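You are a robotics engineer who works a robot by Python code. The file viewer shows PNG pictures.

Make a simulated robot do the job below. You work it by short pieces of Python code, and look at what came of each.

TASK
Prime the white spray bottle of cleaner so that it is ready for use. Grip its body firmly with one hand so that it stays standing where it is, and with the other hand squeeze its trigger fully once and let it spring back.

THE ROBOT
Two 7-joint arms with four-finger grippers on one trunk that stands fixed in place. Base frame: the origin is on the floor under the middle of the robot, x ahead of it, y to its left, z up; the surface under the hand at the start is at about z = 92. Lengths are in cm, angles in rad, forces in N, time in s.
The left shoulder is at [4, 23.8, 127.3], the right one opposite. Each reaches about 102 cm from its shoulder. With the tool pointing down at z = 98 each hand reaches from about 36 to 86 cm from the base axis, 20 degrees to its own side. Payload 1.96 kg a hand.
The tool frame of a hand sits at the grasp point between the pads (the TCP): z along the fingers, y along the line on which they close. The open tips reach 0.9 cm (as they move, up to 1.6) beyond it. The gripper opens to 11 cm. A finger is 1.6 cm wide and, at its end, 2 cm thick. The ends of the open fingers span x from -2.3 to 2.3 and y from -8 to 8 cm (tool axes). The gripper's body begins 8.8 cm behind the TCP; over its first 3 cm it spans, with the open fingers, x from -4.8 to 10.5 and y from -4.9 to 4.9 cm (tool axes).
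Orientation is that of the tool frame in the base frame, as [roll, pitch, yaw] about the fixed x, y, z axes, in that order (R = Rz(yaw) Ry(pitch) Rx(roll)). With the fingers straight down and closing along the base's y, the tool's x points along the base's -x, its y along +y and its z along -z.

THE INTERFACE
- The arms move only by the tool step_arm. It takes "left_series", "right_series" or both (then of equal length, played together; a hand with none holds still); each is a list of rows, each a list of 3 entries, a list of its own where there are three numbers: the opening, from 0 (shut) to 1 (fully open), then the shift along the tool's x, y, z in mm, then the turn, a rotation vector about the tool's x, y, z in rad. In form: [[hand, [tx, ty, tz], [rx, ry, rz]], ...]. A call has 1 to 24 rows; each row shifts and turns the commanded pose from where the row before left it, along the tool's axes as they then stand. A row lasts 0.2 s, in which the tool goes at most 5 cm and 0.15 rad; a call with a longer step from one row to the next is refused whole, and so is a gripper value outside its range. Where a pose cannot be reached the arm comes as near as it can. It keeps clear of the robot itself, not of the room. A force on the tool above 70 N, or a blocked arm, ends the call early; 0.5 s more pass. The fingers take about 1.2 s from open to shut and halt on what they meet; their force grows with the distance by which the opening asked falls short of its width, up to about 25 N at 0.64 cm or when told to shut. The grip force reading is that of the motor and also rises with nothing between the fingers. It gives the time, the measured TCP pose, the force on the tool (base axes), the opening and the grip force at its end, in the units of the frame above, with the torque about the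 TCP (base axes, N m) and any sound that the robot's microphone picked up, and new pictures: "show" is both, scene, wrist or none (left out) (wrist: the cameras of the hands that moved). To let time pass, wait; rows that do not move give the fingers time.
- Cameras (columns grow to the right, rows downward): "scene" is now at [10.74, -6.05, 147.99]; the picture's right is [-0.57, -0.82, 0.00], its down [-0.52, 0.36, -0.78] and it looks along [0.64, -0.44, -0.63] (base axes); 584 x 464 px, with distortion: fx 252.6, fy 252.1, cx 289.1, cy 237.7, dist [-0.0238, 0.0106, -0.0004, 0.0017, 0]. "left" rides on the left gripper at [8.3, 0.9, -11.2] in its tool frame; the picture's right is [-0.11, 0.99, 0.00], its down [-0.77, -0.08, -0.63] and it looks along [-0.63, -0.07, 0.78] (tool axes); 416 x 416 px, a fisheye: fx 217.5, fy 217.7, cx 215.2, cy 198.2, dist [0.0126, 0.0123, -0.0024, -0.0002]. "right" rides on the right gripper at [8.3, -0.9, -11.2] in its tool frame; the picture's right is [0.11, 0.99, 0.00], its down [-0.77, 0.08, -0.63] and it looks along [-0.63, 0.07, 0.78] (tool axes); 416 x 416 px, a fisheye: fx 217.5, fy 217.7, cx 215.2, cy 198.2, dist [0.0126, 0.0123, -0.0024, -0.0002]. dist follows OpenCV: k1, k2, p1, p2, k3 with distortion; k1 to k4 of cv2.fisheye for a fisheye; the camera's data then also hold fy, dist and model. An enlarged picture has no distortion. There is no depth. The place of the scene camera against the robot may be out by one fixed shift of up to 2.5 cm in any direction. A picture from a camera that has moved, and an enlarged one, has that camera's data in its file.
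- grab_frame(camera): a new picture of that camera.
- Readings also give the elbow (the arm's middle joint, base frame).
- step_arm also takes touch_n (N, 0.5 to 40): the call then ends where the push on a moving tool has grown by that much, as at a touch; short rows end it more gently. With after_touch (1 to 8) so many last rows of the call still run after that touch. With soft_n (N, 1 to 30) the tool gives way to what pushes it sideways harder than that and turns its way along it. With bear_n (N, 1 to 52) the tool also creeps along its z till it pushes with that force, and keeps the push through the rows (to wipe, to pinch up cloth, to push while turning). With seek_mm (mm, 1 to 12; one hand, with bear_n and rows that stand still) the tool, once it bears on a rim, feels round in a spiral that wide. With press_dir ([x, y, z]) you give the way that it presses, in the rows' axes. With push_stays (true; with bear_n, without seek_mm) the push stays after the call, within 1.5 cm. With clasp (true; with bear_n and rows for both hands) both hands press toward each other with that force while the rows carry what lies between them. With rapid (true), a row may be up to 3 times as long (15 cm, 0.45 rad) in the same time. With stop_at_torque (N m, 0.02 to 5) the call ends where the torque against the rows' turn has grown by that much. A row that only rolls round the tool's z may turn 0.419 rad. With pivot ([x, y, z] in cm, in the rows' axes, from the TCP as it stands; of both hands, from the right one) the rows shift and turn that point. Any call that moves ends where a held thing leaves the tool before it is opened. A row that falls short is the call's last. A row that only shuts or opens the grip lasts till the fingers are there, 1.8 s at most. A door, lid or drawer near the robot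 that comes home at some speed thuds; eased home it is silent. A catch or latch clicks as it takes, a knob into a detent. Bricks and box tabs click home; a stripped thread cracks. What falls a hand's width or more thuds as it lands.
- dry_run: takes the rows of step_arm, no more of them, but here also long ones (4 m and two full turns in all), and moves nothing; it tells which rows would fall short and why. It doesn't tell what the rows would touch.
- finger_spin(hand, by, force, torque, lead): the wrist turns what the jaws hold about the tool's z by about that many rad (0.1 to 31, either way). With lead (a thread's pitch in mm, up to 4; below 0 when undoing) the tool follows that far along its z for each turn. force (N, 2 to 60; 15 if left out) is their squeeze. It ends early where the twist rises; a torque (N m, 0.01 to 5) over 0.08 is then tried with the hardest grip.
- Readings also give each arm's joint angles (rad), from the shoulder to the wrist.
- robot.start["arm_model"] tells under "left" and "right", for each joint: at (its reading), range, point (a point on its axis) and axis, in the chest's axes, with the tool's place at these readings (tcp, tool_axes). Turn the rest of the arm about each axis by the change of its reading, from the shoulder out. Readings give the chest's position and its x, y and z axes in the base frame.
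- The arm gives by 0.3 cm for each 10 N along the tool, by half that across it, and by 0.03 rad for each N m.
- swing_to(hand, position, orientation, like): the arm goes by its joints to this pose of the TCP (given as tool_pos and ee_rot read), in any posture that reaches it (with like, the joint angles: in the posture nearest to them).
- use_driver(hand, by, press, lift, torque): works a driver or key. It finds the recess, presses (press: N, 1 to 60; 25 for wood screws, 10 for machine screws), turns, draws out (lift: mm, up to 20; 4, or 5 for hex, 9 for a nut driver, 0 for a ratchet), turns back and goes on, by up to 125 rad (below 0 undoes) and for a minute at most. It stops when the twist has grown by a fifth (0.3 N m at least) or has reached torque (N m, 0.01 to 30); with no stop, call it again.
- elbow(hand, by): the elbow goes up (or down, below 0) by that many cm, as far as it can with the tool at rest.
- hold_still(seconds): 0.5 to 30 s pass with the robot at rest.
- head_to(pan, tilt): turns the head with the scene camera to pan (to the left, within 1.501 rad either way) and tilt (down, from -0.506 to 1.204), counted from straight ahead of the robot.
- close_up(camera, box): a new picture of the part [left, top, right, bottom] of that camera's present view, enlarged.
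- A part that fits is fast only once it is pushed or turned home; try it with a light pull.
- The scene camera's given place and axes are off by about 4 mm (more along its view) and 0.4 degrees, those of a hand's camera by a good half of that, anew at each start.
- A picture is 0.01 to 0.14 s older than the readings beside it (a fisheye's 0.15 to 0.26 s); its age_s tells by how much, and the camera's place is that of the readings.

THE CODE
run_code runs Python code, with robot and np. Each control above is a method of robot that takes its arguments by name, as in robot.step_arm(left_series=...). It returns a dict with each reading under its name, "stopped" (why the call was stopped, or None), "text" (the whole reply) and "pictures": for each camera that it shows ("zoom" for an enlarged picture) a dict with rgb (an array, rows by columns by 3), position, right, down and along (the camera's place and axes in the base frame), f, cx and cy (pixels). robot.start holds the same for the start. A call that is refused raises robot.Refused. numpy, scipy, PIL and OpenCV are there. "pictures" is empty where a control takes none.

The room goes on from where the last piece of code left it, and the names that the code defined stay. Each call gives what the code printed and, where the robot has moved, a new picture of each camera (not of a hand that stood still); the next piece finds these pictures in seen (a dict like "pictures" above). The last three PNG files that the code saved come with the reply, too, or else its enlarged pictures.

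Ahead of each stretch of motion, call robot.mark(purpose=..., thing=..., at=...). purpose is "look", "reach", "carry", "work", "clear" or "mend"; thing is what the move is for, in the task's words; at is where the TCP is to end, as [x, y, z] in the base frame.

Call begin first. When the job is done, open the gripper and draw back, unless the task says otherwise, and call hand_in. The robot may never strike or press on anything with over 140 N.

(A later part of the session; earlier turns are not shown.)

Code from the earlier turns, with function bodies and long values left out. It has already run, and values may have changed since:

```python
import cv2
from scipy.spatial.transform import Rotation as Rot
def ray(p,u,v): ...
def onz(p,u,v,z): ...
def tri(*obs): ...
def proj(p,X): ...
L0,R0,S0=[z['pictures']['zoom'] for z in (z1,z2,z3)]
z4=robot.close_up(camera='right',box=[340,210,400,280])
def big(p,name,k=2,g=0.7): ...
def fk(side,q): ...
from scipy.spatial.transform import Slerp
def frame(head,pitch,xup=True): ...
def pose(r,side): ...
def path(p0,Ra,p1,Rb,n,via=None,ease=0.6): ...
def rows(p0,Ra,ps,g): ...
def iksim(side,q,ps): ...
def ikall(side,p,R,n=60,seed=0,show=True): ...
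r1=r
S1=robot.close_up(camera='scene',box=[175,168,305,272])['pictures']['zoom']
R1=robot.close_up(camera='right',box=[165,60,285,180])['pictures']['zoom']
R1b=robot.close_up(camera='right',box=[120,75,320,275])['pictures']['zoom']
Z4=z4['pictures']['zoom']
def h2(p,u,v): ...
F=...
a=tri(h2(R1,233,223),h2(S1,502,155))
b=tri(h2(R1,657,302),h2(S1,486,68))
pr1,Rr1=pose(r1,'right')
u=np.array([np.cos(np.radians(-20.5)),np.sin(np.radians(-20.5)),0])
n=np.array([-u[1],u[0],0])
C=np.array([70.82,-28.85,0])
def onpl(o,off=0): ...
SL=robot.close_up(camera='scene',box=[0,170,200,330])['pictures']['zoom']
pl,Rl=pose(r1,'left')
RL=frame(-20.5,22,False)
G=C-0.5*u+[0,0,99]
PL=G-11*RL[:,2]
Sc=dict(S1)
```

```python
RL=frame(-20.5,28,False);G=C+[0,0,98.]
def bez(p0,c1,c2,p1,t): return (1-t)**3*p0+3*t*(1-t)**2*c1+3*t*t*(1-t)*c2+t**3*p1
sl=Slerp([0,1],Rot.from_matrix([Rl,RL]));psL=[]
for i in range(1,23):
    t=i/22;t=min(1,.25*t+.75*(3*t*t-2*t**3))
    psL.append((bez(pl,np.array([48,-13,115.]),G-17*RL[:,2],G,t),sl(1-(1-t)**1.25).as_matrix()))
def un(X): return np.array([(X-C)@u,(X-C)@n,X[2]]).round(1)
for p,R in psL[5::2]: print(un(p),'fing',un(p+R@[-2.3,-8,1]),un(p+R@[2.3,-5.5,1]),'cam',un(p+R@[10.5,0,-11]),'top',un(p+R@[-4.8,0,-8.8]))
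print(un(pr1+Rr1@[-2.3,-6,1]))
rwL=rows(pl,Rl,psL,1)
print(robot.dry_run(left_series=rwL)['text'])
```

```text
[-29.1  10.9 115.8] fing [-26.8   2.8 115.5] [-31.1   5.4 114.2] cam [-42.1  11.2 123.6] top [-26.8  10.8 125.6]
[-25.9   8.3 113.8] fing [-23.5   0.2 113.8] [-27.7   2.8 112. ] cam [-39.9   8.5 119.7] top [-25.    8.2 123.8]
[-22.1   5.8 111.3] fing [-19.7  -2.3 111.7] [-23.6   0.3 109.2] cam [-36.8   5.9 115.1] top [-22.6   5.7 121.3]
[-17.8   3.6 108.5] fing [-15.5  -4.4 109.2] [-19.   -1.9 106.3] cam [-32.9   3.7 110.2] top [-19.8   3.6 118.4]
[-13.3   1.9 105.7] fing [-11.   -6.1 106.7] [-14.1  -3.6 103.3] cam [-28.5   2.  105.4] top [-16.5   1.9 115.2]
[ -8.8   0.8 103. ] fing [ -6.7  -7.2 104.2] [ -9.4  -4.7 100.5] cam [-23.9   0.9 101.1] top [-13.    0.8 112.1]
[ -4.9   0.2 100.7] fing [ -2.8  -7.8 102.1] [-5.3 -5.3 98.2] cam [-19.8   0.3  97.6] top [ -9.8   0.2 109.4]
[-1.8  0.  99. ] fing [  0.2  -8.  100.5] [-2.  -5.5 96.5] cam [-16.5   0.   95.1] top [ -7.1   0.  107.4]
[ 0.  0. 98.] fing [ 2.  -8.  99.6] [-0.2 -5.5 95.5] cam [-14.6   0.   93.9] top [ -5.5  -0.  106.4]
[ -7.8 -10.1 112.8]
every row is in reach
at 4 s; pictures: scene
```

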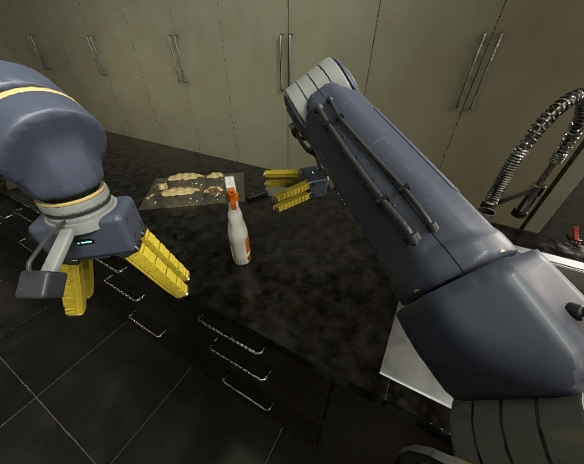

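```python
robot.mark(purpose='reach',thing='body of the white spray bottle',at=G.round(1).tolist())
r=robot.step_arm(left_series=rwL[:18],show='both');print(r['text']);r2=r
print(psL[17][0])
L2=robot.close_up(camera='left',box=[110,150,310,350])['pictures']['zoom']
S2=robot.close_up(camera='scene',box=[160,160,340,320])['pictures']['zoom']
big(L2,'a.png');big(S2,'b.png')
```

```text
time: 8.7
left_tool_pos: [66.32, -26.85, 100.74]
left_ee_rot: [3.141, 1.012, 2.774]
left_force: [-0.1, -0.6, 0.2]
left_torque: [0.02, 0.0, 0.04]
left_width: 11.0
left_gripper_force: 0.0
left_joint angles: [1.723, -0.284, -2.18, 1.435, -2.857, 1.168, -1.477]
left_elbow: [45.49, 8.81, 131.85]
right_tool_pos: [65.29, -38.41, 115.17]
right_ee_rot: [3.078, -1.482, 1.271]
right_force: [-0.6, 0.2, -0.6]
right_torque: [0.02, 0.02, 0.02]
right_width: 10.98
right_gripper_force: 0.0
right_joint angles: [1.922, 0.239, 2.433, 1.393, 0.503, 2.808, 2.478]
right_elbow: [44.7, -36.41, 139.44]
left joints allow a turn about the tool's z of: [0.698, -4.538]
chest position: [-0.05, -0.08, 127.24]
chest axes: [[1.0, 0.0, -0.0001], [0.0, 1.0, 0.0], [0.0001, 0.0, 1.0]]
head pan, tilt: [-0.606, 0.677]
[ 66.34121744 -26.91189763 100.68294665]
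at 9 s; pictures: scene, left, a.png, b.png
```

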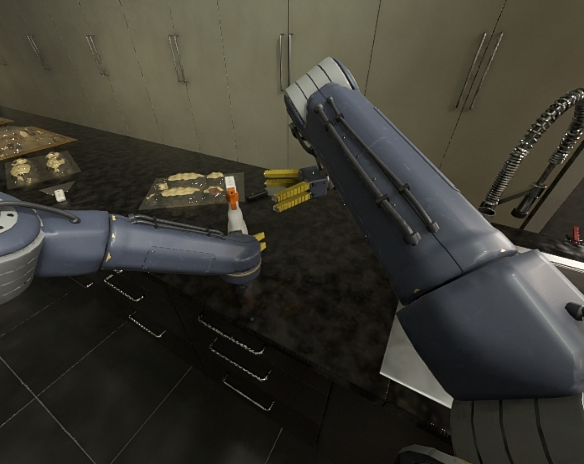

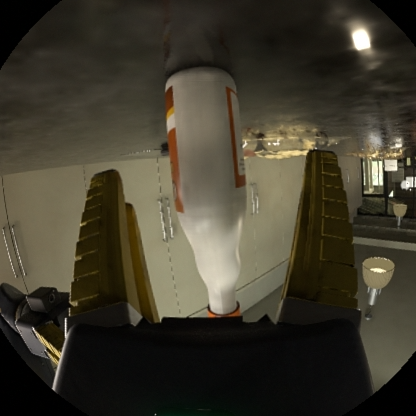

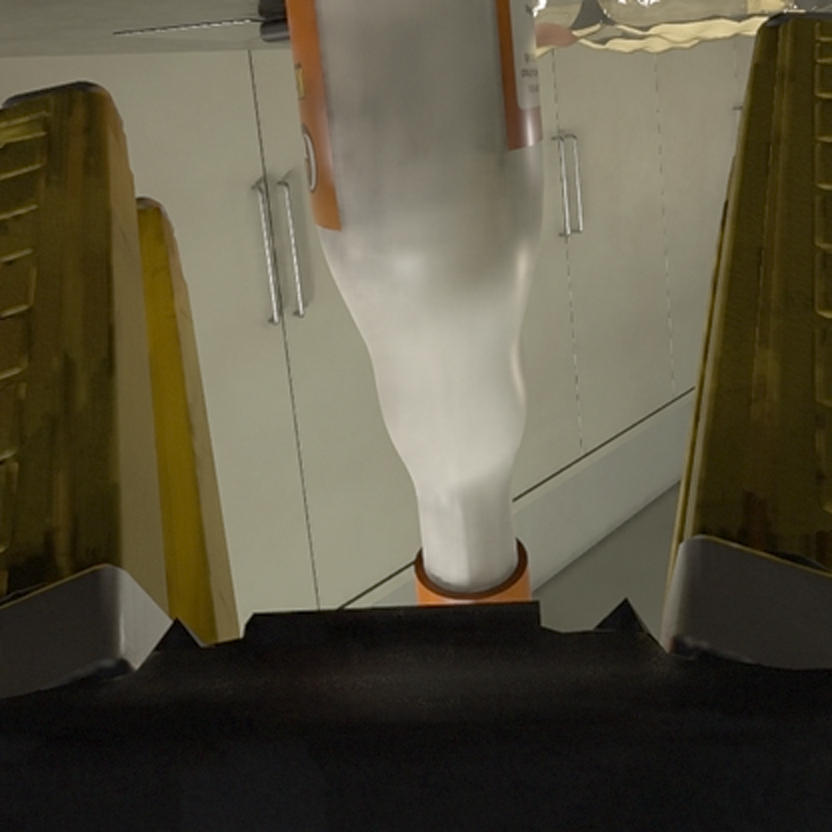

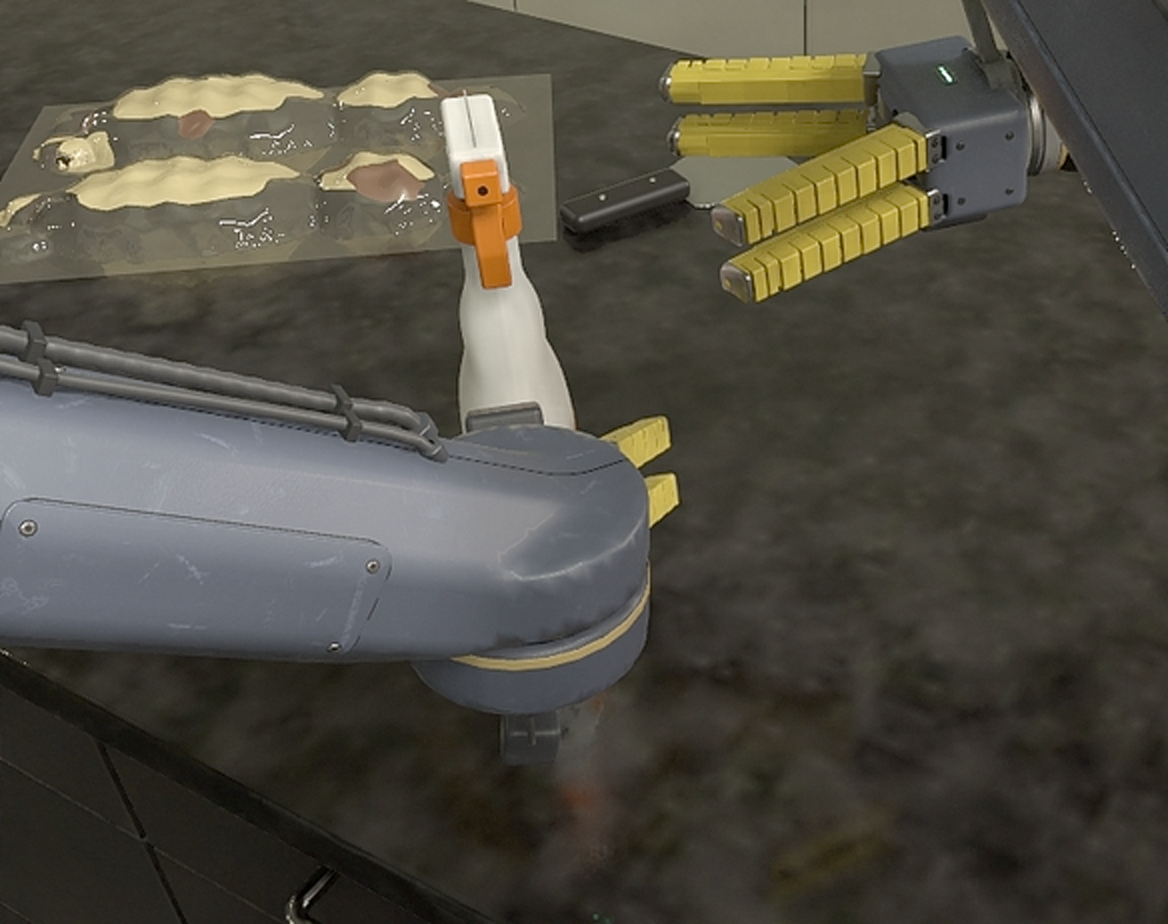

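```python
def onu(o,uu=0):
    oo,d=ray(*o);X=oo+d*((C+uu*u-oo)@u)/(d@u);return np.array([(X-C)@n,X[2]]).round(2)
for a,b in [((287,20),(537,5)),((305,190),(543,170)),((419,520),(514,512)),((415,572),(529,565))]:
    A,Bb=onu(h2(L2,*a)),onu(h2(L2,*b));print(A,Bb,(A[0]+Bb[0])/2)
lp=seen['left']
A,Bb=onu((lp,165,90)),onu((lp,238,88));print(A,Bb,(A[0]+Bb[0])/2)
print('label edges',onu(h2(L2,341,229),-3.5),onu(h2(L2,507,150),-3.5), 'base',onu((lp,200,67),-4.8))
pl2,Rl2=pose(r2,'left')
# fingertips' midpoint in the camera, as a check on its mounting
for uv in [(108,92),(765,22)]:
    oo,d=ray(*h2(L2,*uv));o_=Rl2.T@(oo-pl2);d_=Rl2.T@d;print(o_+d_*(2.0-o_[0])/d_[0])
```

```text
[-3.72 97.19] [ 2.89 97.45] -0.41500000000000004
[ -3.76 101.78] [  2.74 101.76] -0.5099999999999998
[ -1.54 111.61] [  1.21 111.5 ] -0.16500000000000004
[ -1.81 113.23] [  1.51 113.16] -0.15000000000000002
[-3.69 91.6 ] [ 2.88 92.29] -0.405
label edges [ -2.09 102.31] [  1.74 100.86] base [ 0.12 92.29]
[ 2.         -5.99515325  0.19847134]
[2.         6.19021055 0.50412478]
at 9 s; pictures: none, as the robot has not moved
```

```python
G=C-0.27*n+[0,0,98.1]
ps=path(pl2,Rl2,G,RL,5,ease=.5)
rw=rows(pl2,Rl2,ps,[1,.95,.9,.82,.75])
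Z=[0,0,0]
rw+=[[g,Z,Z] for g in (.69,.64,.6,.56,.52,.48)]+[[0,Z,Z]]*3
print(robot.dry_run(left_series=rw)['text'])
robot.mark(purpose='reach',thing='body of the white spray bottle',at=G.round(1).tolist())
r=robot.step_arm(left_series=rw,show='both');print(r['text']);r3=r;print(G)
S3=robot.close_up(camera='scene',box=[175,168,305,272])['pictures']['zoom']
R3=robot.close_up(camera='right',box=[165,60,285,180])['pictures']['zoom']
R3b=robot.close_up(camera='right',box=[120,75,320,275])['pictures']['zoom']
big(S3,'a.png');big(R3,'b.png');big(R3b,'c.png')
```

```text
every row is in reach
time: 12.5
left_tool_pos: [70.84, -28.98, 98.22]
left_ee_rot: [3.132, 1.086, 2.778]
left_force: [-2.5, 1.6, 2.4]
left_mean force: [-1.06, 0.19, 0.88]
left_torque: [0.09, 0.02, 0.01]
left_width: 5.57
left_gripper_force: 22.9
left_joint angles: [1.662, -0.382, -2.3, 1.201, -2.862, 1.035, -1.374]
left_elbow: [44.03, 5.1, 128.75]
right_tool_pos: [65.26, -38.39, 115.19]
right_ee_rot: [3.074, -1.482, 1.272]
right_force: [0.3, -0.4, -0.5]
right_mean force: [-0.11, -0.18, 0.04]
right_torque: [0.0, -0.05, -0.02]
right_width: 10.98
right_gripper_force: 0.1
right_joint angles: [1.922, 0.239, 2.433, 1.393, 0.503, 2.808, 2.478]
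right_elbow: [44.7, -36.41, 139.44]
left joints allow a turn about the tool's z of: [1.571, -4.363]
chest position: [-0.08, -0.07, 127.24]
chest axes: [[1.0, 0.0001, 0.0002], [-0.0001, 1.0, -0.0001], [-0.0002, 0.0001, 1.0]]
head pan, tilt: [-0.606, 0.677]
[ 70.72544401 -29.10290149  98.1       ]
at 13 s; pictures: scene, left, a.png, b.png, c.png
```

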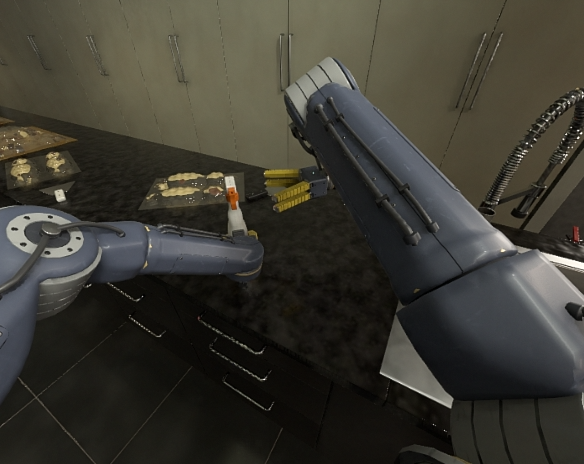

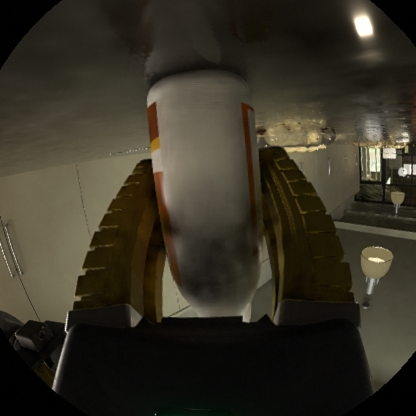

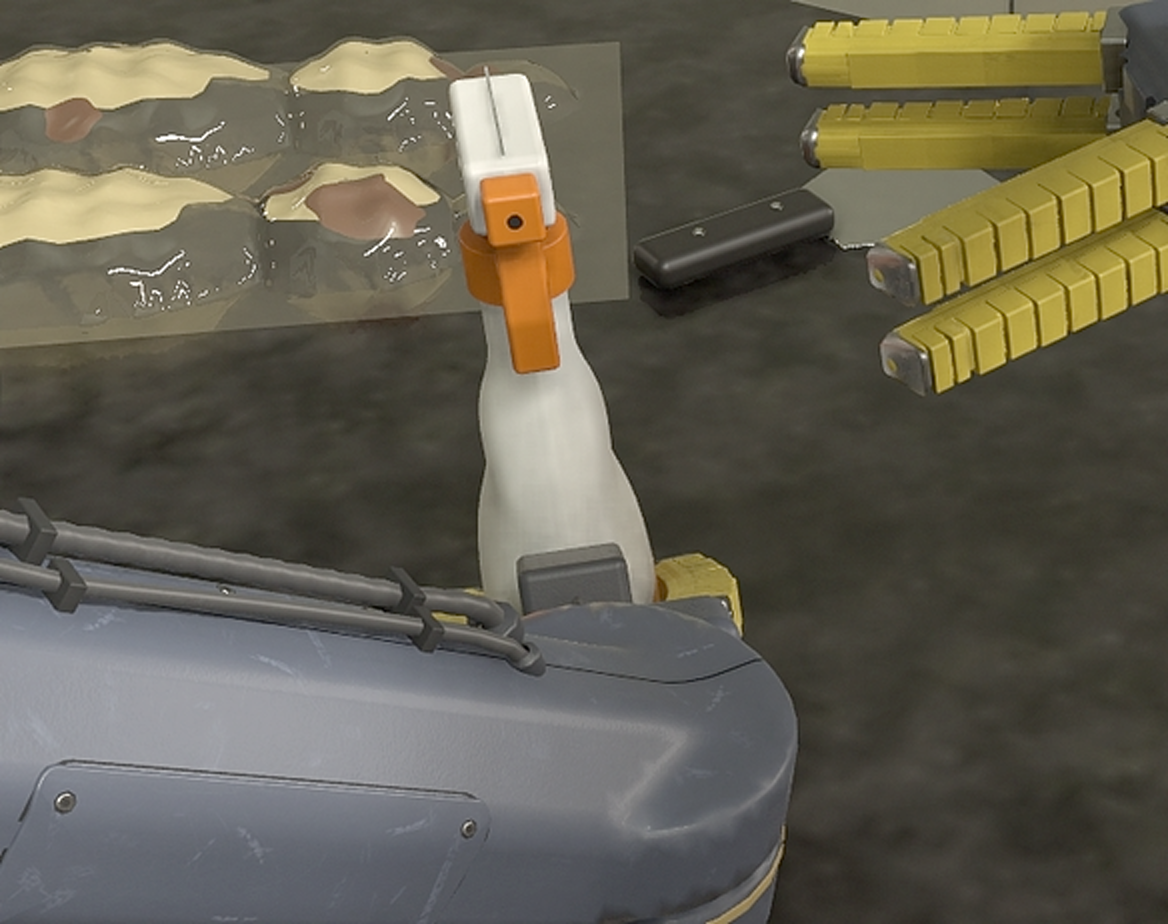

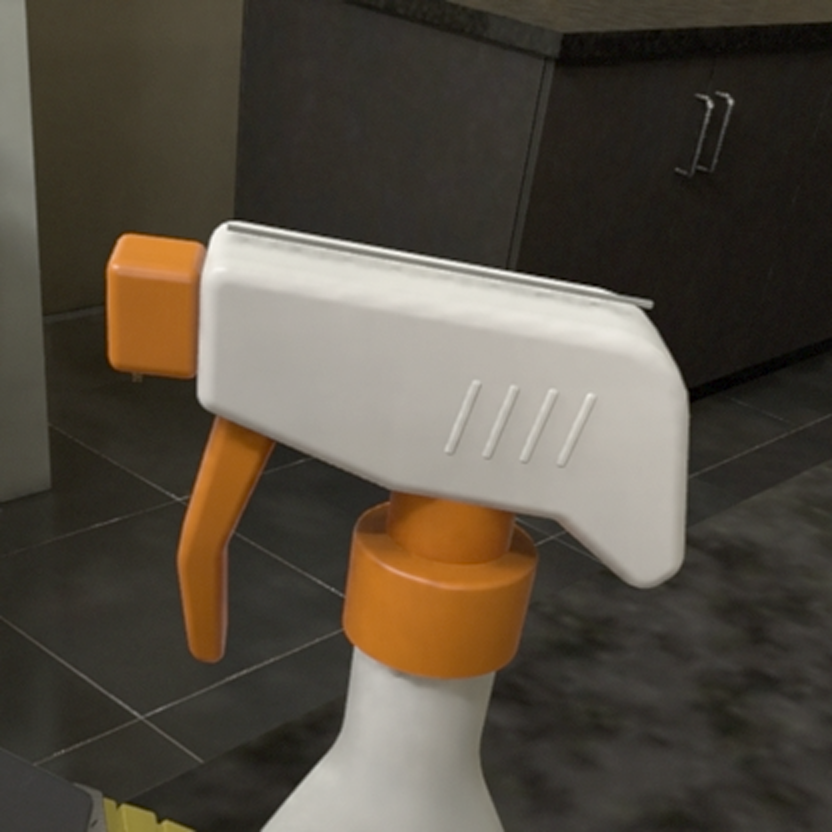

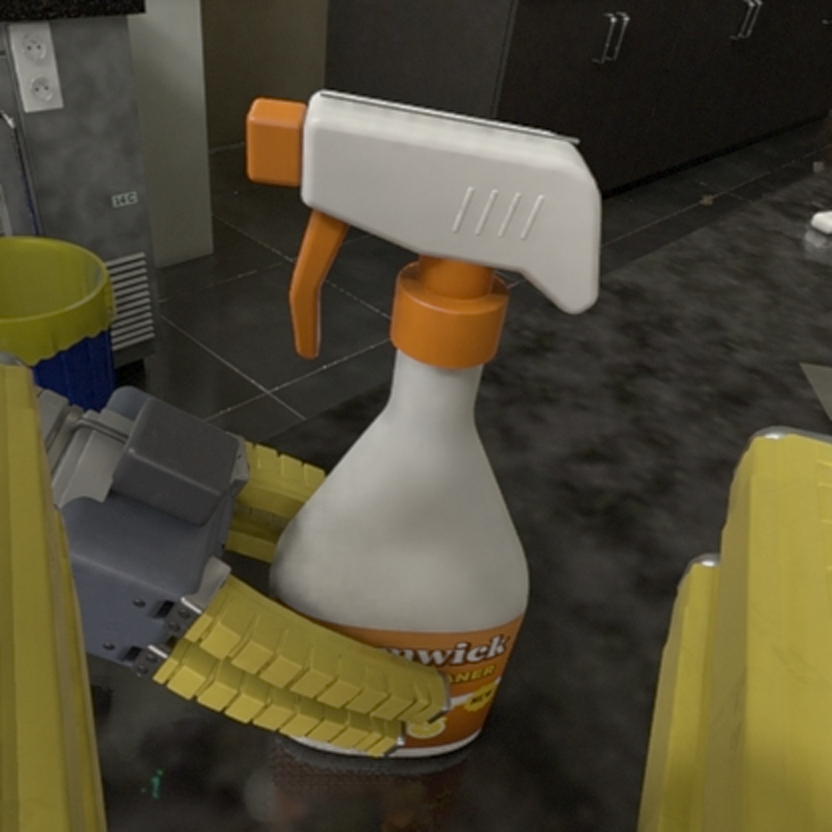

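```python
print('collar bottom L',onu(h2(L2,474,600),-1.72),' R',onpl(h2(R3,430,678),-1.87),'collar top R',onpl(h2(R3,440,590),-1.8))
for k,o,off in [('tipF',(R3,193,658),-.75),('tipB',(R3,220,660),-.75),('kneeF',(R3,177,565),-.75),('tail',(R3,642,588),-1.3),('colF',(R3,344,610),-.15),('colB',(R3,522,635),-.15),
   ('shF1',(R3,335,742),-.15),('shF2',(R3,300,785),-.15),('shF3',(R3,263,830),-.15),('shB1',(R3,482,765),-.15),('shB2',(R3,503,830),-.15),('box1',(R3b,138,388),1.5),('box2',(R3b,243,440),1.5)]:
    print(k,onpl(h2(*o),off))
Sc3=dict(S3);Sc3['position']=S3['position']+np.array([0.15,-0.62,0.77])
print('scene tip',onu(h2(Sc3,537,372),-4.55),'collar',onu(h2(Sc3,460,240),0),onu(h2(Sc3,567,228),0))
pr3,Rr3=pose(r3,'right')
RR=frame(69.7,0);T=C-1.55*u-0.15*n+[0,0,111.0]
ps=path(pr3,Rr3,T,RR,10,via=T-6*RR[:,2]+[0,0,.2])
print(robot.dry_run(right_series=rows(pr3,Rr3,ps,np.linspace(.97,.82,10)))['text'])
```

```text
collar bottom L [-2.0000e-02  1.1285e+02]  R [ -0.25 112.42] collar top R [ -0.34 114.13]
tipF [ -4.64 111.64]
tipB [ -4.13 111.66]
kneeF [ -4.97 113.53]
tail [  3.27 114.31]
colF [ -1.86 112.64]
colB [  1.61 112.5 ]
shF1 [ -1.71 109.61]
shF2 [ -2.34 108.42]
shF3 [ -3.05 107.09]
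shB1 [  1.42 109.38]
shB2 [  2.2 107.7]
box1 [-10.56 108.27]
box2 [ -6.87 106.32]
scene tip [-1.000e-02  1.122e+02] collar [  1.69 114.51] [ -1.61 114.49]
every row is in reach
at 13 s; pictures: scene
```

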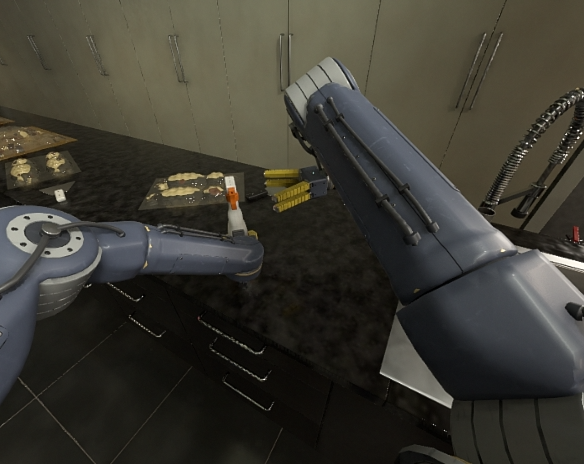

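```python
T=C-1.6*u+0.1*n+[0,0,111.0]
ps=path(pr3,Rr3,T,RR,10,via=T-7.5*RR[:,2])
robot.mark(purpose='reach',thing='trigger of the white spray bottle',at=T.round(1).tolist())
r=robot.step_arm(right_series=rows(pr3,Rr3,ps,[.95,.9,.85,.8,.8,.8,.8,.8,.76,.72]),show='both');print(r['text']);r4=r;print(T)
def look():
    S=robot.close_up(camera='scene',box=[190,165,290,245])['pictures']['zoom']
    R=robot.close_up(camera='right',box=[105,40,315,250])['pictures']['zoom']
    big(S,'a.png');big(R,'b.png');return S,R
S4,R4=look()
```

```text
time: 15.1
left_tool_pos: [70.85, -28.98, 98.22]
left_ee_rot: [3.132, 1.086, 2.778]
left_force: [-2.3, 1.3, 2.9]
left_torque: [0.1, -0.02, 0.04]
left_width: 5.57
left_gripper_force: 22.8
left_joint angles: [1.662, -0.382, -2.3, 1.201, -2.861, 1.033, -1.374]
left_elbow: [44.03, 5.1, 128.75]
right_tool_pos: [69.45, -28.11, 111.1]
right_ee_rot: [-2.298, -1.567, 0.374]
right_force: [-0.1, 0.8, -0.1]
right_torque: [0.03, 0.0, -0.01]
right_width: 8.02
right_gripper_force: 1.6
right_joint angles: [1.803, 0.07, 2.494, 1.386, 0.757, 2.793, 2.52]
right_elbow: [47.25, -28.9, 134.84]
right joints allow a turn about the tool's z of: [0.524, -5.585]
chest position: [-0.08, -0.07, 127.24]
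chest axes: [[1.0, 0.0, 0.0002], [0.0, 1.0, -0.0001], [-0.0002, 0.0001, 1.0]]
head pan, tilt: [-0.606, 0.677]
[ 69.35634524 -28.19600097 111.        ]
at 15 s; pictures: scene, right, a.png, b.png
```

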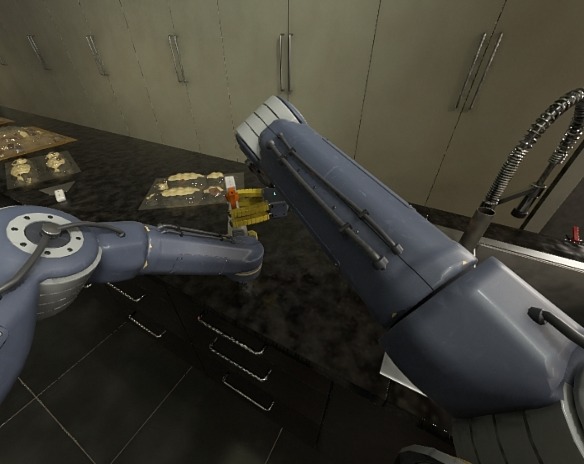

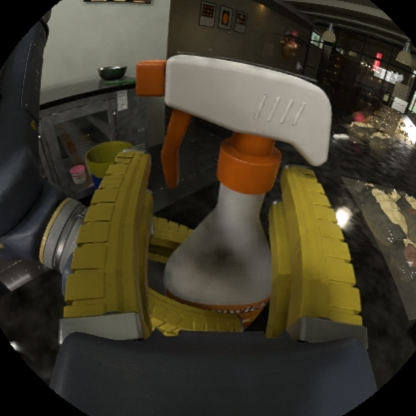

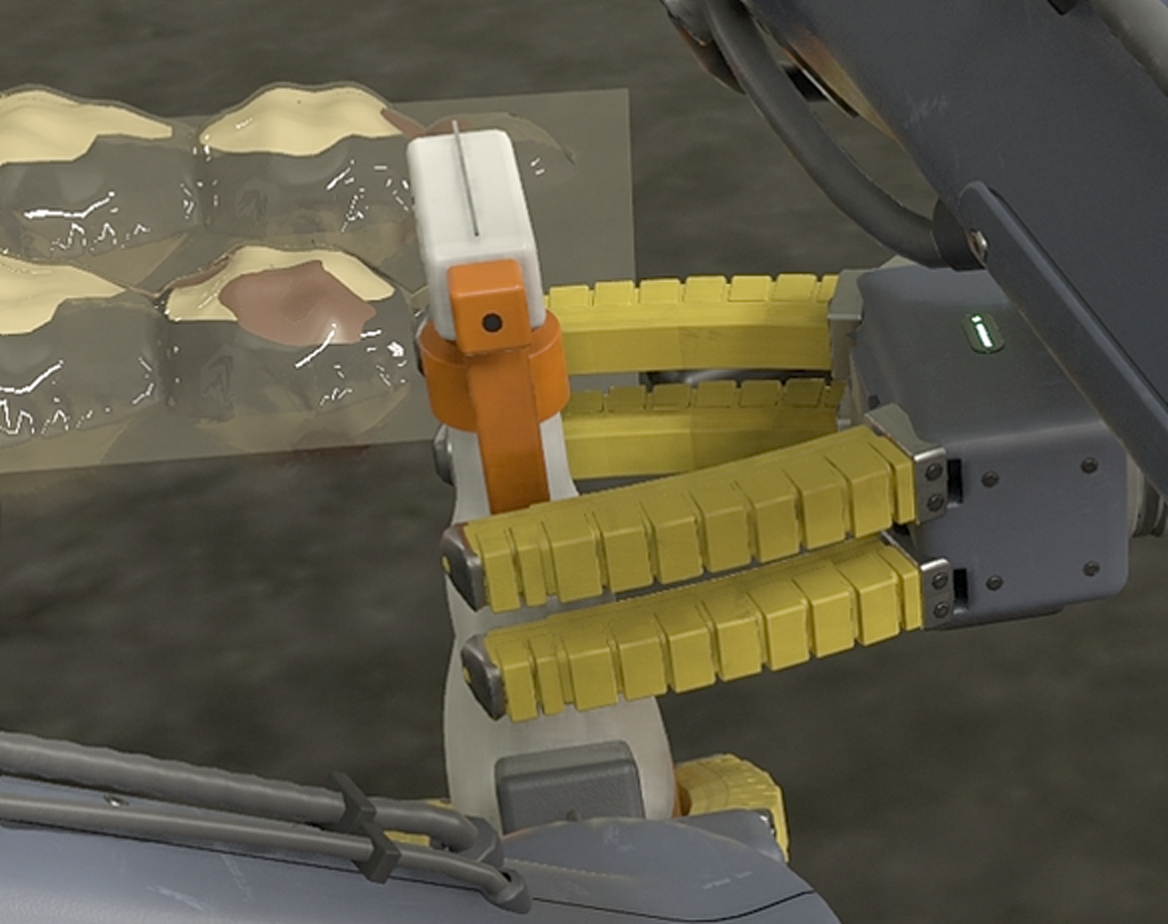

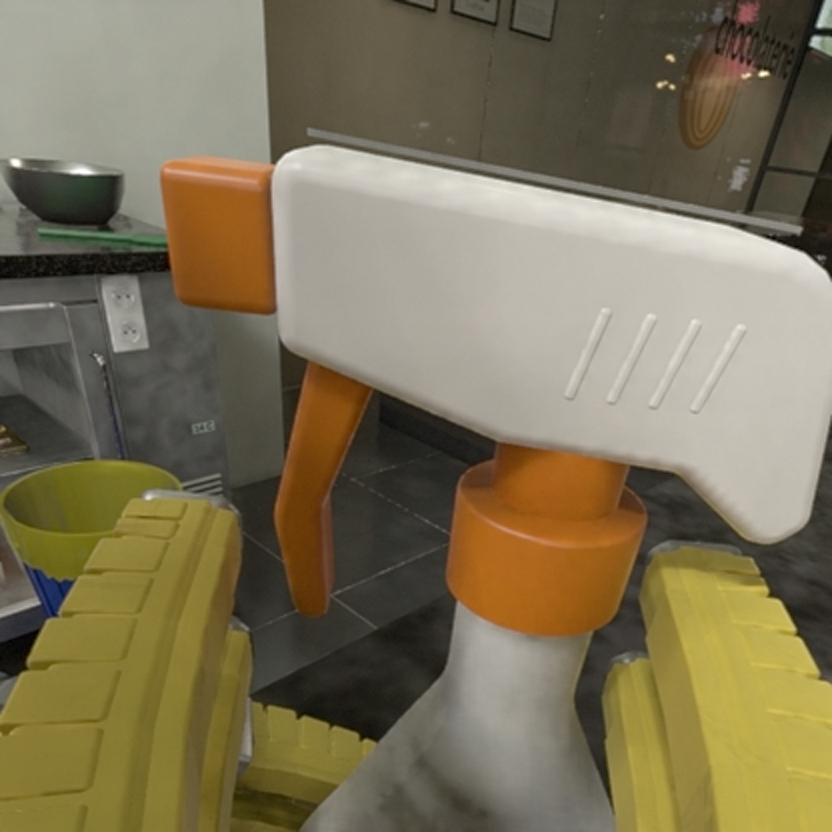

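```python
pr4,Rr4=pose(r4,'right')
def tool(o,zz,r):
    p,R=pose(r,'right');oo,d=ray(*o);o_=R.T@(oo-p);d_=R.T@d;return (o_+d_*(zz-o_[2])/d_[2]).round(2)
for k,a,b in [('tip',(205,661),(311,615)),('knee',(177,565),(275,517)),('tail',(642,588),(765,543)),('rib',(449,452),(571,397)),('rootF',(217,417),(308,362))]:
    X,e=tri(h2(R3,*a),h2(R4,*b));print(k,un(X),(Rr4.T@(X-pr4)).round(2),e)
for k,uv,zz in [('tipF',(297,611),-.9),('tipB',(324,614),-.9),('knee',(275,517),-.9),('rootF',(308,362),-.9),('rootB',(372,389),-.9),('colFB',(447,577),-.3),('colBB',(620,605),-.3),('colBT',(647,515),-.3),('neckF',(442,676),-.3),('shF',(380,740),-.3),('shB',(574,695),-.3),('shB2',(600,770),-.3),('fF',(240,545),1),('fB',(641,595),1)]:
    print(k,tool(h2(R4,*uv),zz,r4))
```

```text
tip [ -4.4  -0.6 111.5] [ 0.37 -2.82 -0.85] [0.08, 0.08]
knee [ -5.   -0.  113.2] [ 2.06 -3.5  -0.24] [0.02, 0.02]
tail [  2.9  -2.3 114.8] [ 3.73  4.46 -2.57] [0.01, 0.01]
rib [ -0.6  -2.6 116.8] [ 5.71  0.87 -2.88] [0.08, 0.08]
rootF [ -4.4  -0.2 116.1] [ 4.97 -2.83 -0.45] [0.05, 0.05]
tipF [ 0.41 -3.03 -0.9 ]
tipB [ 0.39 -2.5  -0.9 ]
knee [ 2.44 -3.36 -0.9 ]
rootF [ 5.14 -2.72 -0.9 ]
rootB [ 4.84 -1.73 -0.9 ]
colFB [ 1.13 -0.13 -0.3 ]
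colBB [ 0.83  3.52 -0.3 ]
colBT [ 2.9   3.44 -0.3 ]
neckF [-1.52  0.06 -0.3 ]
shF [-3.79 -1.23 -0.3 ]
shB [-1.78  3.18 -0.3 ]
shB2 [-4.31  4.47 -0.3 ]
fF [ 0.63 -4.57  1.  ]
fB [0.29 4.46 1.  ]
at 15 s; pictures: none, as the robot has not moved
```

```python
rw=[[.67,[-2,0,0],Z],[.63,[-2,0,0],Z],[.60,Z,Z],[.57,[0,1.2,0],Z],[.54,[0,1.5,0],Z],[.51,[0,1.5,0],Z],[.48,[0,1.4,0],Z],[.44,[0,1.0,0],Z],[.40,Z,Z],[0,Z,Z],[0,Z,Z]]
robot.mark(purpose='work',thing='trigger of the white spray bottle',at=(pr4+Rr4@[-.4,.66,0]).round(1).tolist())
r=robot.step_arm(right_series=rw,show='both');print(r['text']);r5=r
S5,R5=look()
```

```text
time: 18.3
left_tool_pos: [70.79, -29.03, 98.24]
left_ee_rot: [3.115, 1.082, 2.761]
left_force: [-3.5, 0.3, 3.5]
left_mean force: [-3.68, 0.39, 3.97]
left_torque: [0.28, -0.07, 0.06]
left_width: 5.63
left_gripper_force: 23.4
left_joint angles: [1.663, -0.386, -2.302, 1.201, -2.857, 1.037, -1.381]
left_elbow: [44.14, 4.82, 128.61]
right_tool_pos: [70.35, -28.4, 110.73]
right_ee_rot: [1.579, -1.55, 2.78]
right_force: [8.5, 1.2, 1.2]
right_mean force: [7.15, 0.44, 0.6]
right_torque: [-0.32, -0.83, 0.0]
right_width: 4.49
right_gripper_force: 21.8
right_joint angles: [1.78, 0.068, 2.478, 1.344, 0.782, 2.805, 2.52]
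right_elbow: [47.75, -28.89, 133.96]
right joints allow a turn about the tool's z of: [0.524, -5.585]
chest position: [-0.06, -0.07, 127.24]
chest axes: [[1.0, 0.0, 0.0], [0.0, 1.0, -0.0001], [0.0, 0.0001, 1.0]]
head pan, tilt: [-0.606, 0.677]
heard: click
at 18 s; pictures: scene, right, a.png, b.png
```

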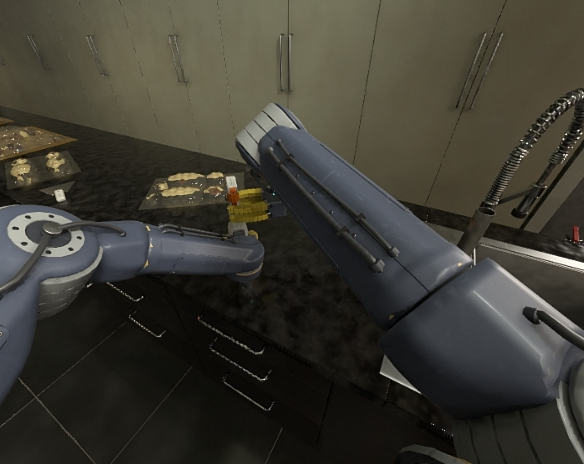

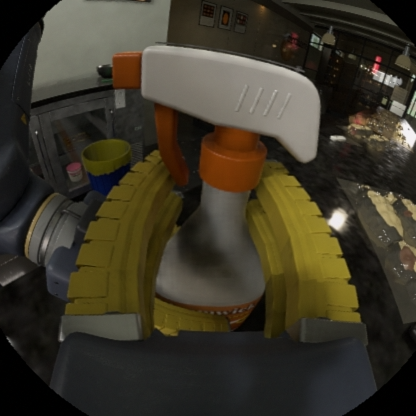

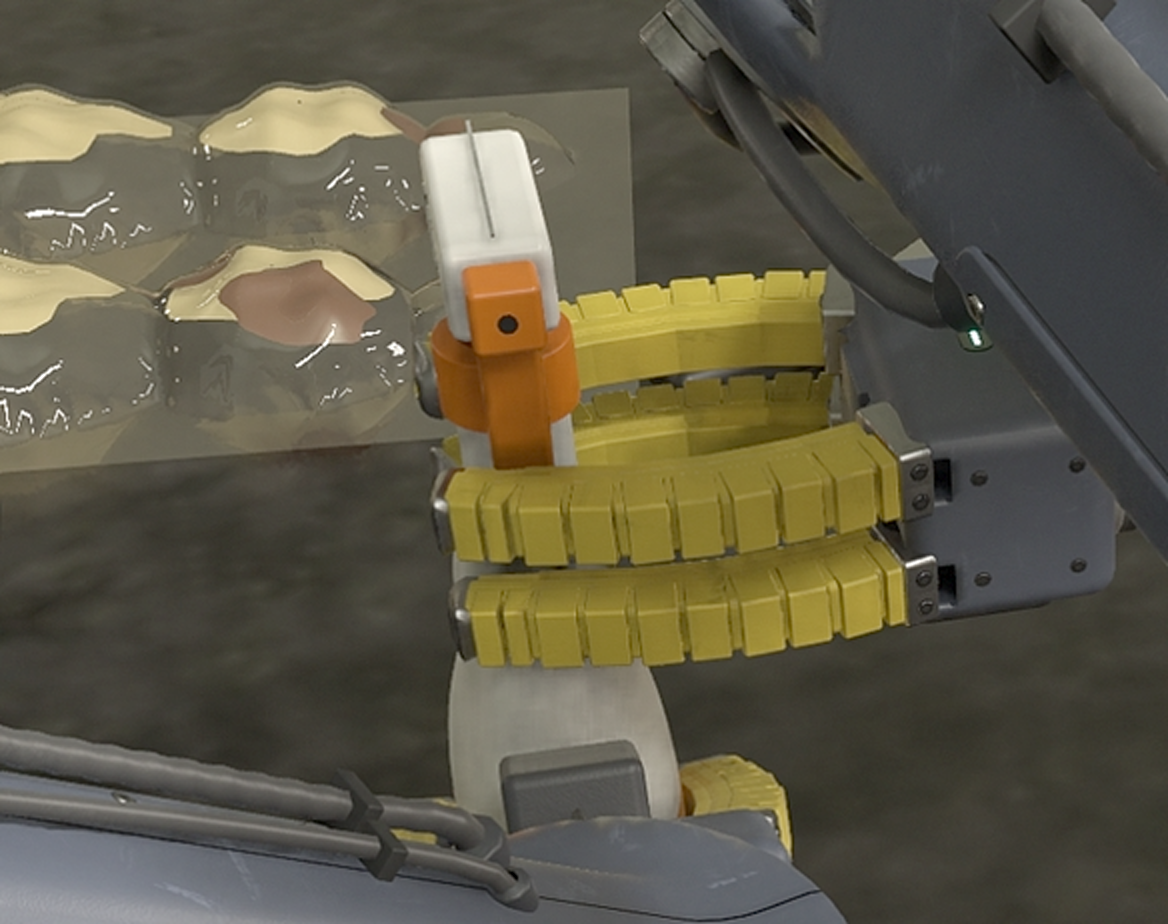

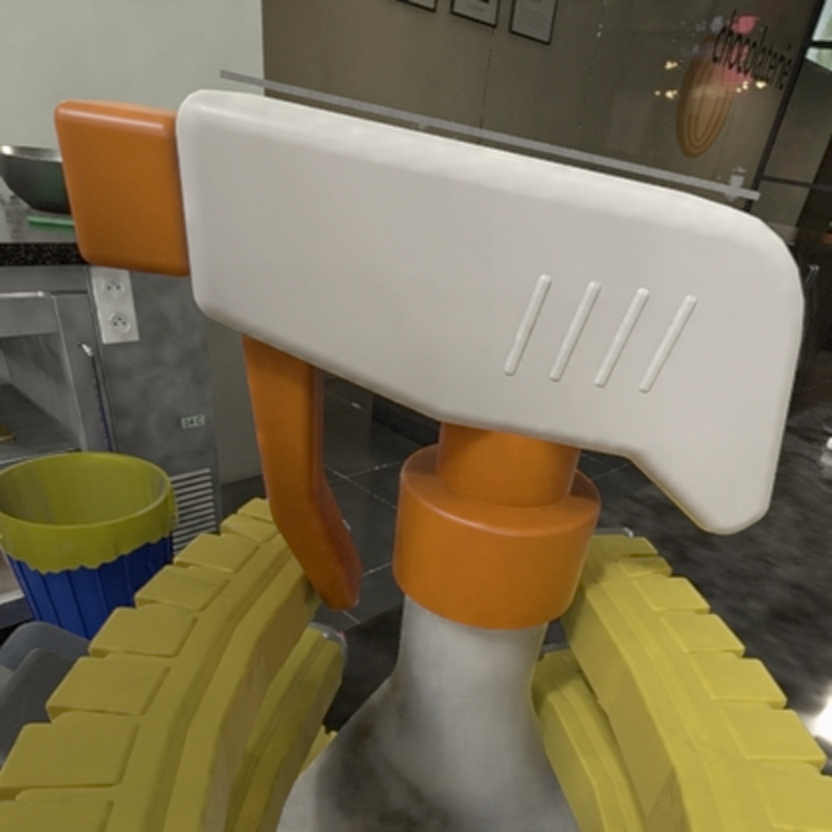

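```python
def W(o,off): return onpl(h2(*o),off)
a={k:W((R4,*uv),-.75) for k,uv in dict(root=(308,362),knee=(275,517),tip=(297,611),tipB=(324,614)).items()}
b={k:W((R5,*uv),-1.05) for k,uv in dict(root=(243,337),knee=(272,520),tip=(326,604),tipB=(352,607)).items()}
print(a,b)
for d in (a,b): print([np.degrees(np.arctan2((d[y]-d[x])[0],-(d[y]-d[x])[1])).round(1) for x,y in [('root','knee'),('knee','tip'),('root','tip')]])
print(W((R4,447,577),-.15),W((R5,394,570),-.45),W((R4,307,132),-.15),W((R5,221,74),-.5),W((R4,800,230),-.15),W((R5,759,196),-.5))
```

```text
{'root': array([ -4.23, 116.26]), 'knee': array([ -4.87, 113.58]), 'tip': array([ -4.56, 111.56]), 'tipB': array([ -4.03, 111.54])} {'root': array([ -4.28, 116.18]), 'knee': array([ -3.98, 113.31]), 'tip': array([ -3.04, 111.67]), 'tipB': array([ -2.55, 111.66])}
[np.float64(-13.4), np.float64(8.7), np.float64(-4.0)]
[np.float64(6.0), np.float64(29.8), np.float64(15.4)]
[ -1.67 112.27] [ -1.84 112.19] [ -4.28 118.99] [ -4.5 119. ] [  2.67 118.63] [  2.49 118.67]
at 18 s; pictures: none, as the robot has not moved
```

```python
pr5,Rr5=pose(r5,'right')
robot.mark(purpose='work',thing='trigger of the white spray bottle',at=(pr5+Rr5@[0,.3,0]).round(1).tolist())
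r=robot.step_arm(right_series=[[0,[0,1.5,0],Z],[0,[0,1.5,0],Z]],show='both');print(r['text']);r6=r
S6,R6=look()
```

```text
time: 18.9
left_tool_pos: [70.67, -29.13, 98.15]
left_ee_rot: [3.114, 1.083, 2.761]
left_force: [-3.5, -1.1, 2.8]
left_torque: [0.33, -0.02, 0.08]
left_width: 5.59
left_gripper_force: 23.1
left_joint angles: [1.663, -0.386, -2.302, 1.199, -2.855, 1.035, -1.382]
left_elbow: [44.14, 4.82, 128.61]
right_tool_pos: [70.34, -28.41, 110.67]
right_ee_rot: [1.575, -1.55, 2.783]
right_force: [6.8, 1.8, 0.5]
right_torque: [-0.32, -0.82, 0.02]
right_width: 4.49
right_gripper_force: 20.4
right_joint angles: [1.778, 0.068, 2.477, 1.339, 0.782, 2.806, 2.522]
right_elbow: [47.92, -28.86, 133.75]
right joints allow a turn about the tool's z of: [0.349, -5.585]
chest position: [-0.06, -0.07, 127.24]
chest axes: [[1.0, 0.0, 0.0], [0.0, 1.0, -0.0001], [0.0, 0.0001, 1.0]]
head pan, tilt: [-0.606, 0.677]
at 19 s; pictures: scene, a.png, b.png
```

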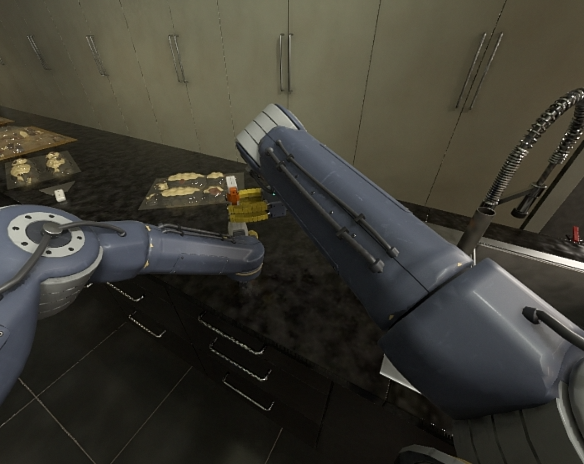

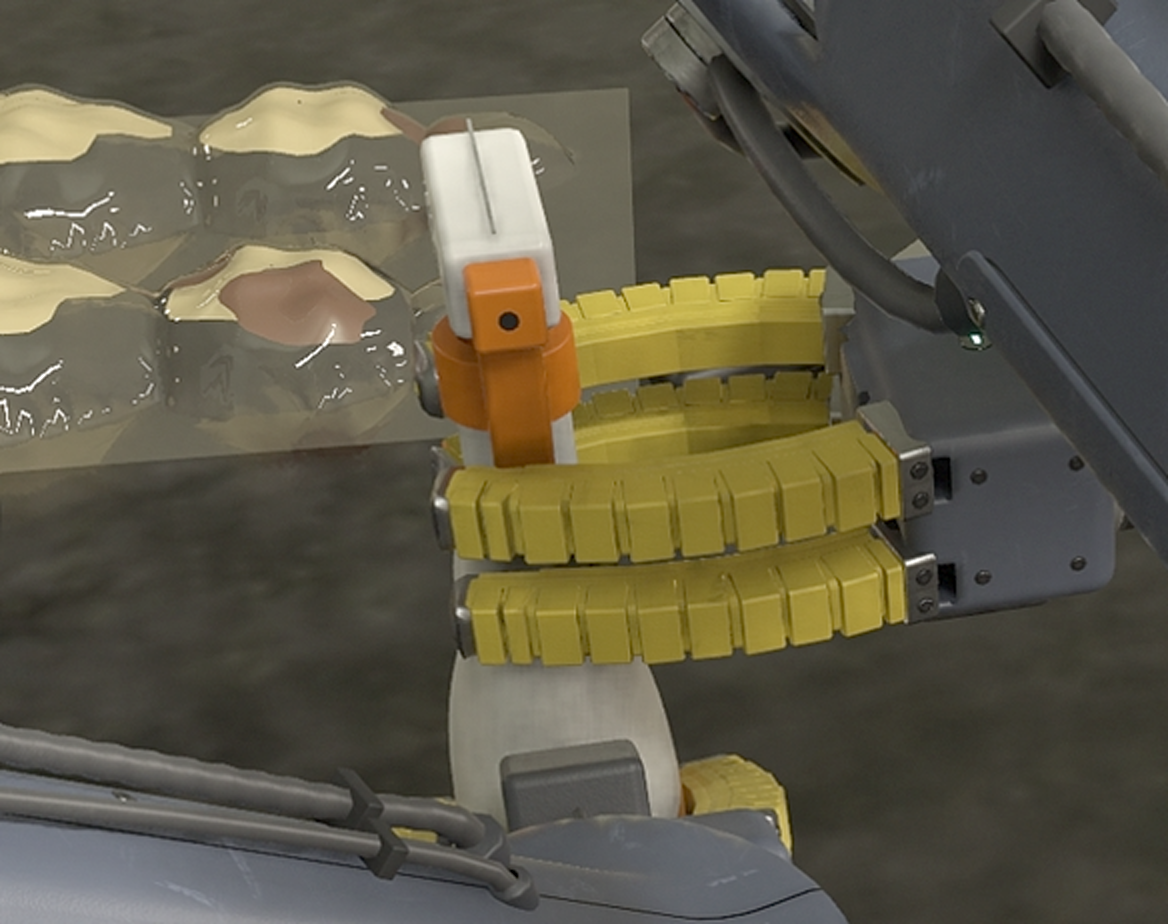

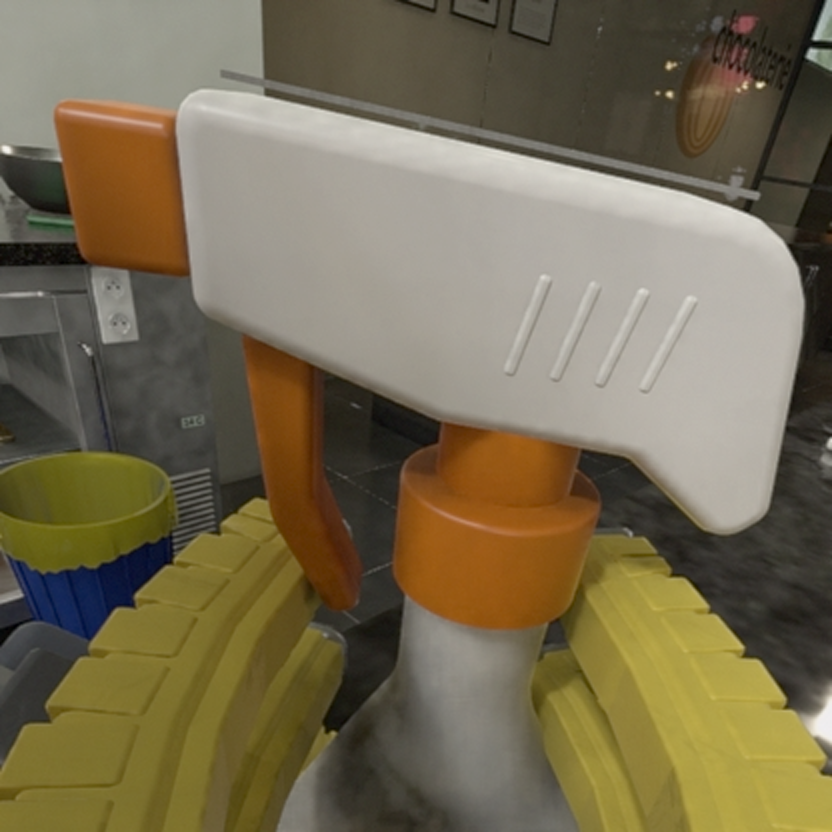

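```python
def sh(A,Bb,box):
    x0,y0,x1,y1=box;f=lambda P:(P['rgb'][y0:y1,x0:x1,0].astype(np.float32)-P['rgb'][y0:y1,x0:x1,1].astype(np.float32))
    M=np.eye(2,3,dtype=np.float32);cc,M=cv2.findTransformECC(f(A),f(Bb),M,cv2.MOTION_TRANSLATION);return M[:,2].round(2),round(cc,3)
print('trigger',sh(R5,R6,(150,235,192,310)),'collar',sh(R5,R6,(190,215,280,325)))
```

```text
trigger (array([0.03, 0.18], dtype=float32), 0.999) collar (array([0.05, 0.12], dtype=float32), 1.0)
at 19 s; pictures: none, as the robot has not moved
```

```python
pr6,Rr6=pose(r6,'right')
rw=[[.48,Z,Z],[.57,Z,Z],[.66,[0,-2,0],Z],[.75,[1,-3,0],Z],[.84,[1,-2,0],Z],[.84,[0,0,-4],Z],[.84,[0,0,-12],Z],[.86,[0,0,-20],Z],[.92,[5,0,-26],Z],[1,[12,0,-26],Z],[1,[12,0,-20],Z],[1,[8,0,-12],Z],[1,[3,0,-5],Z]]
print(robot.dry_run(right_series=rw)['text'])
end=pr6+Rr6@np.sum([x[1] for x in rw],0)/10
robot.mark(purpose='clear',thing='trigger of the white spray bottle',at=end.round(1).tolist())
r=robot.step_arm(right_series=rw,show='both');print(r['text']);r7=r
S7=robot.close_up(camera='scene',box=[175,168,305,272])['pictures']['zoom']
R7=robot.close_up(camera='right',box=[120,75,320,275])['pictures']['zoom']
big(S7,'a.png');big(R7,'b.png')
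```

```text
every row is in reach
time: 23.6
left_tool_pos: [70.79, -29.05, 98.11]
left_ee_rot: [3.13, 1.089, 2.78]
left_force: [-3.6, 0.8, 3.0]
left_torque: [0.06, -0.13, -0.01]
left_width: 5.59
left_gripper_force: 23.5
left_joint angles: [1.662, -0.382, -2.302, 1.203, -2.868, 1.037, -1.368]
left_elbow: [44.11, 5.12, 128.69]
right_tool_pos: [65.14, -39.89, 114.72]
right_ee_rot: [-1.492, -1.565, -0.434]
right_force: [-0.1, 0.1, 0.2]
right_torque: [-0.01, 0.0, 0.01]
right_width: 11.01
right_gripper_force: 0.0
right_joint angles: [1.908, 0.335, 2.539, 1.319, 0.475, 2.789, 2.519]
right_elbow: [43.94, -40.26, 138.29]
right joints allow a turn about the tool's z of: [0.524, -5.585]
chest position: [-0.09, -0.07, 127.24]
chest axes: [[1.0, 0.0, 0.0002], [0.0, 1.0, -0.0001], [-0.0002, 0.0001, 1.0]]
head pan, tilt: [-0.606, 0.677]
at 24 s; pictures: scene, right, a.png, b.png
```

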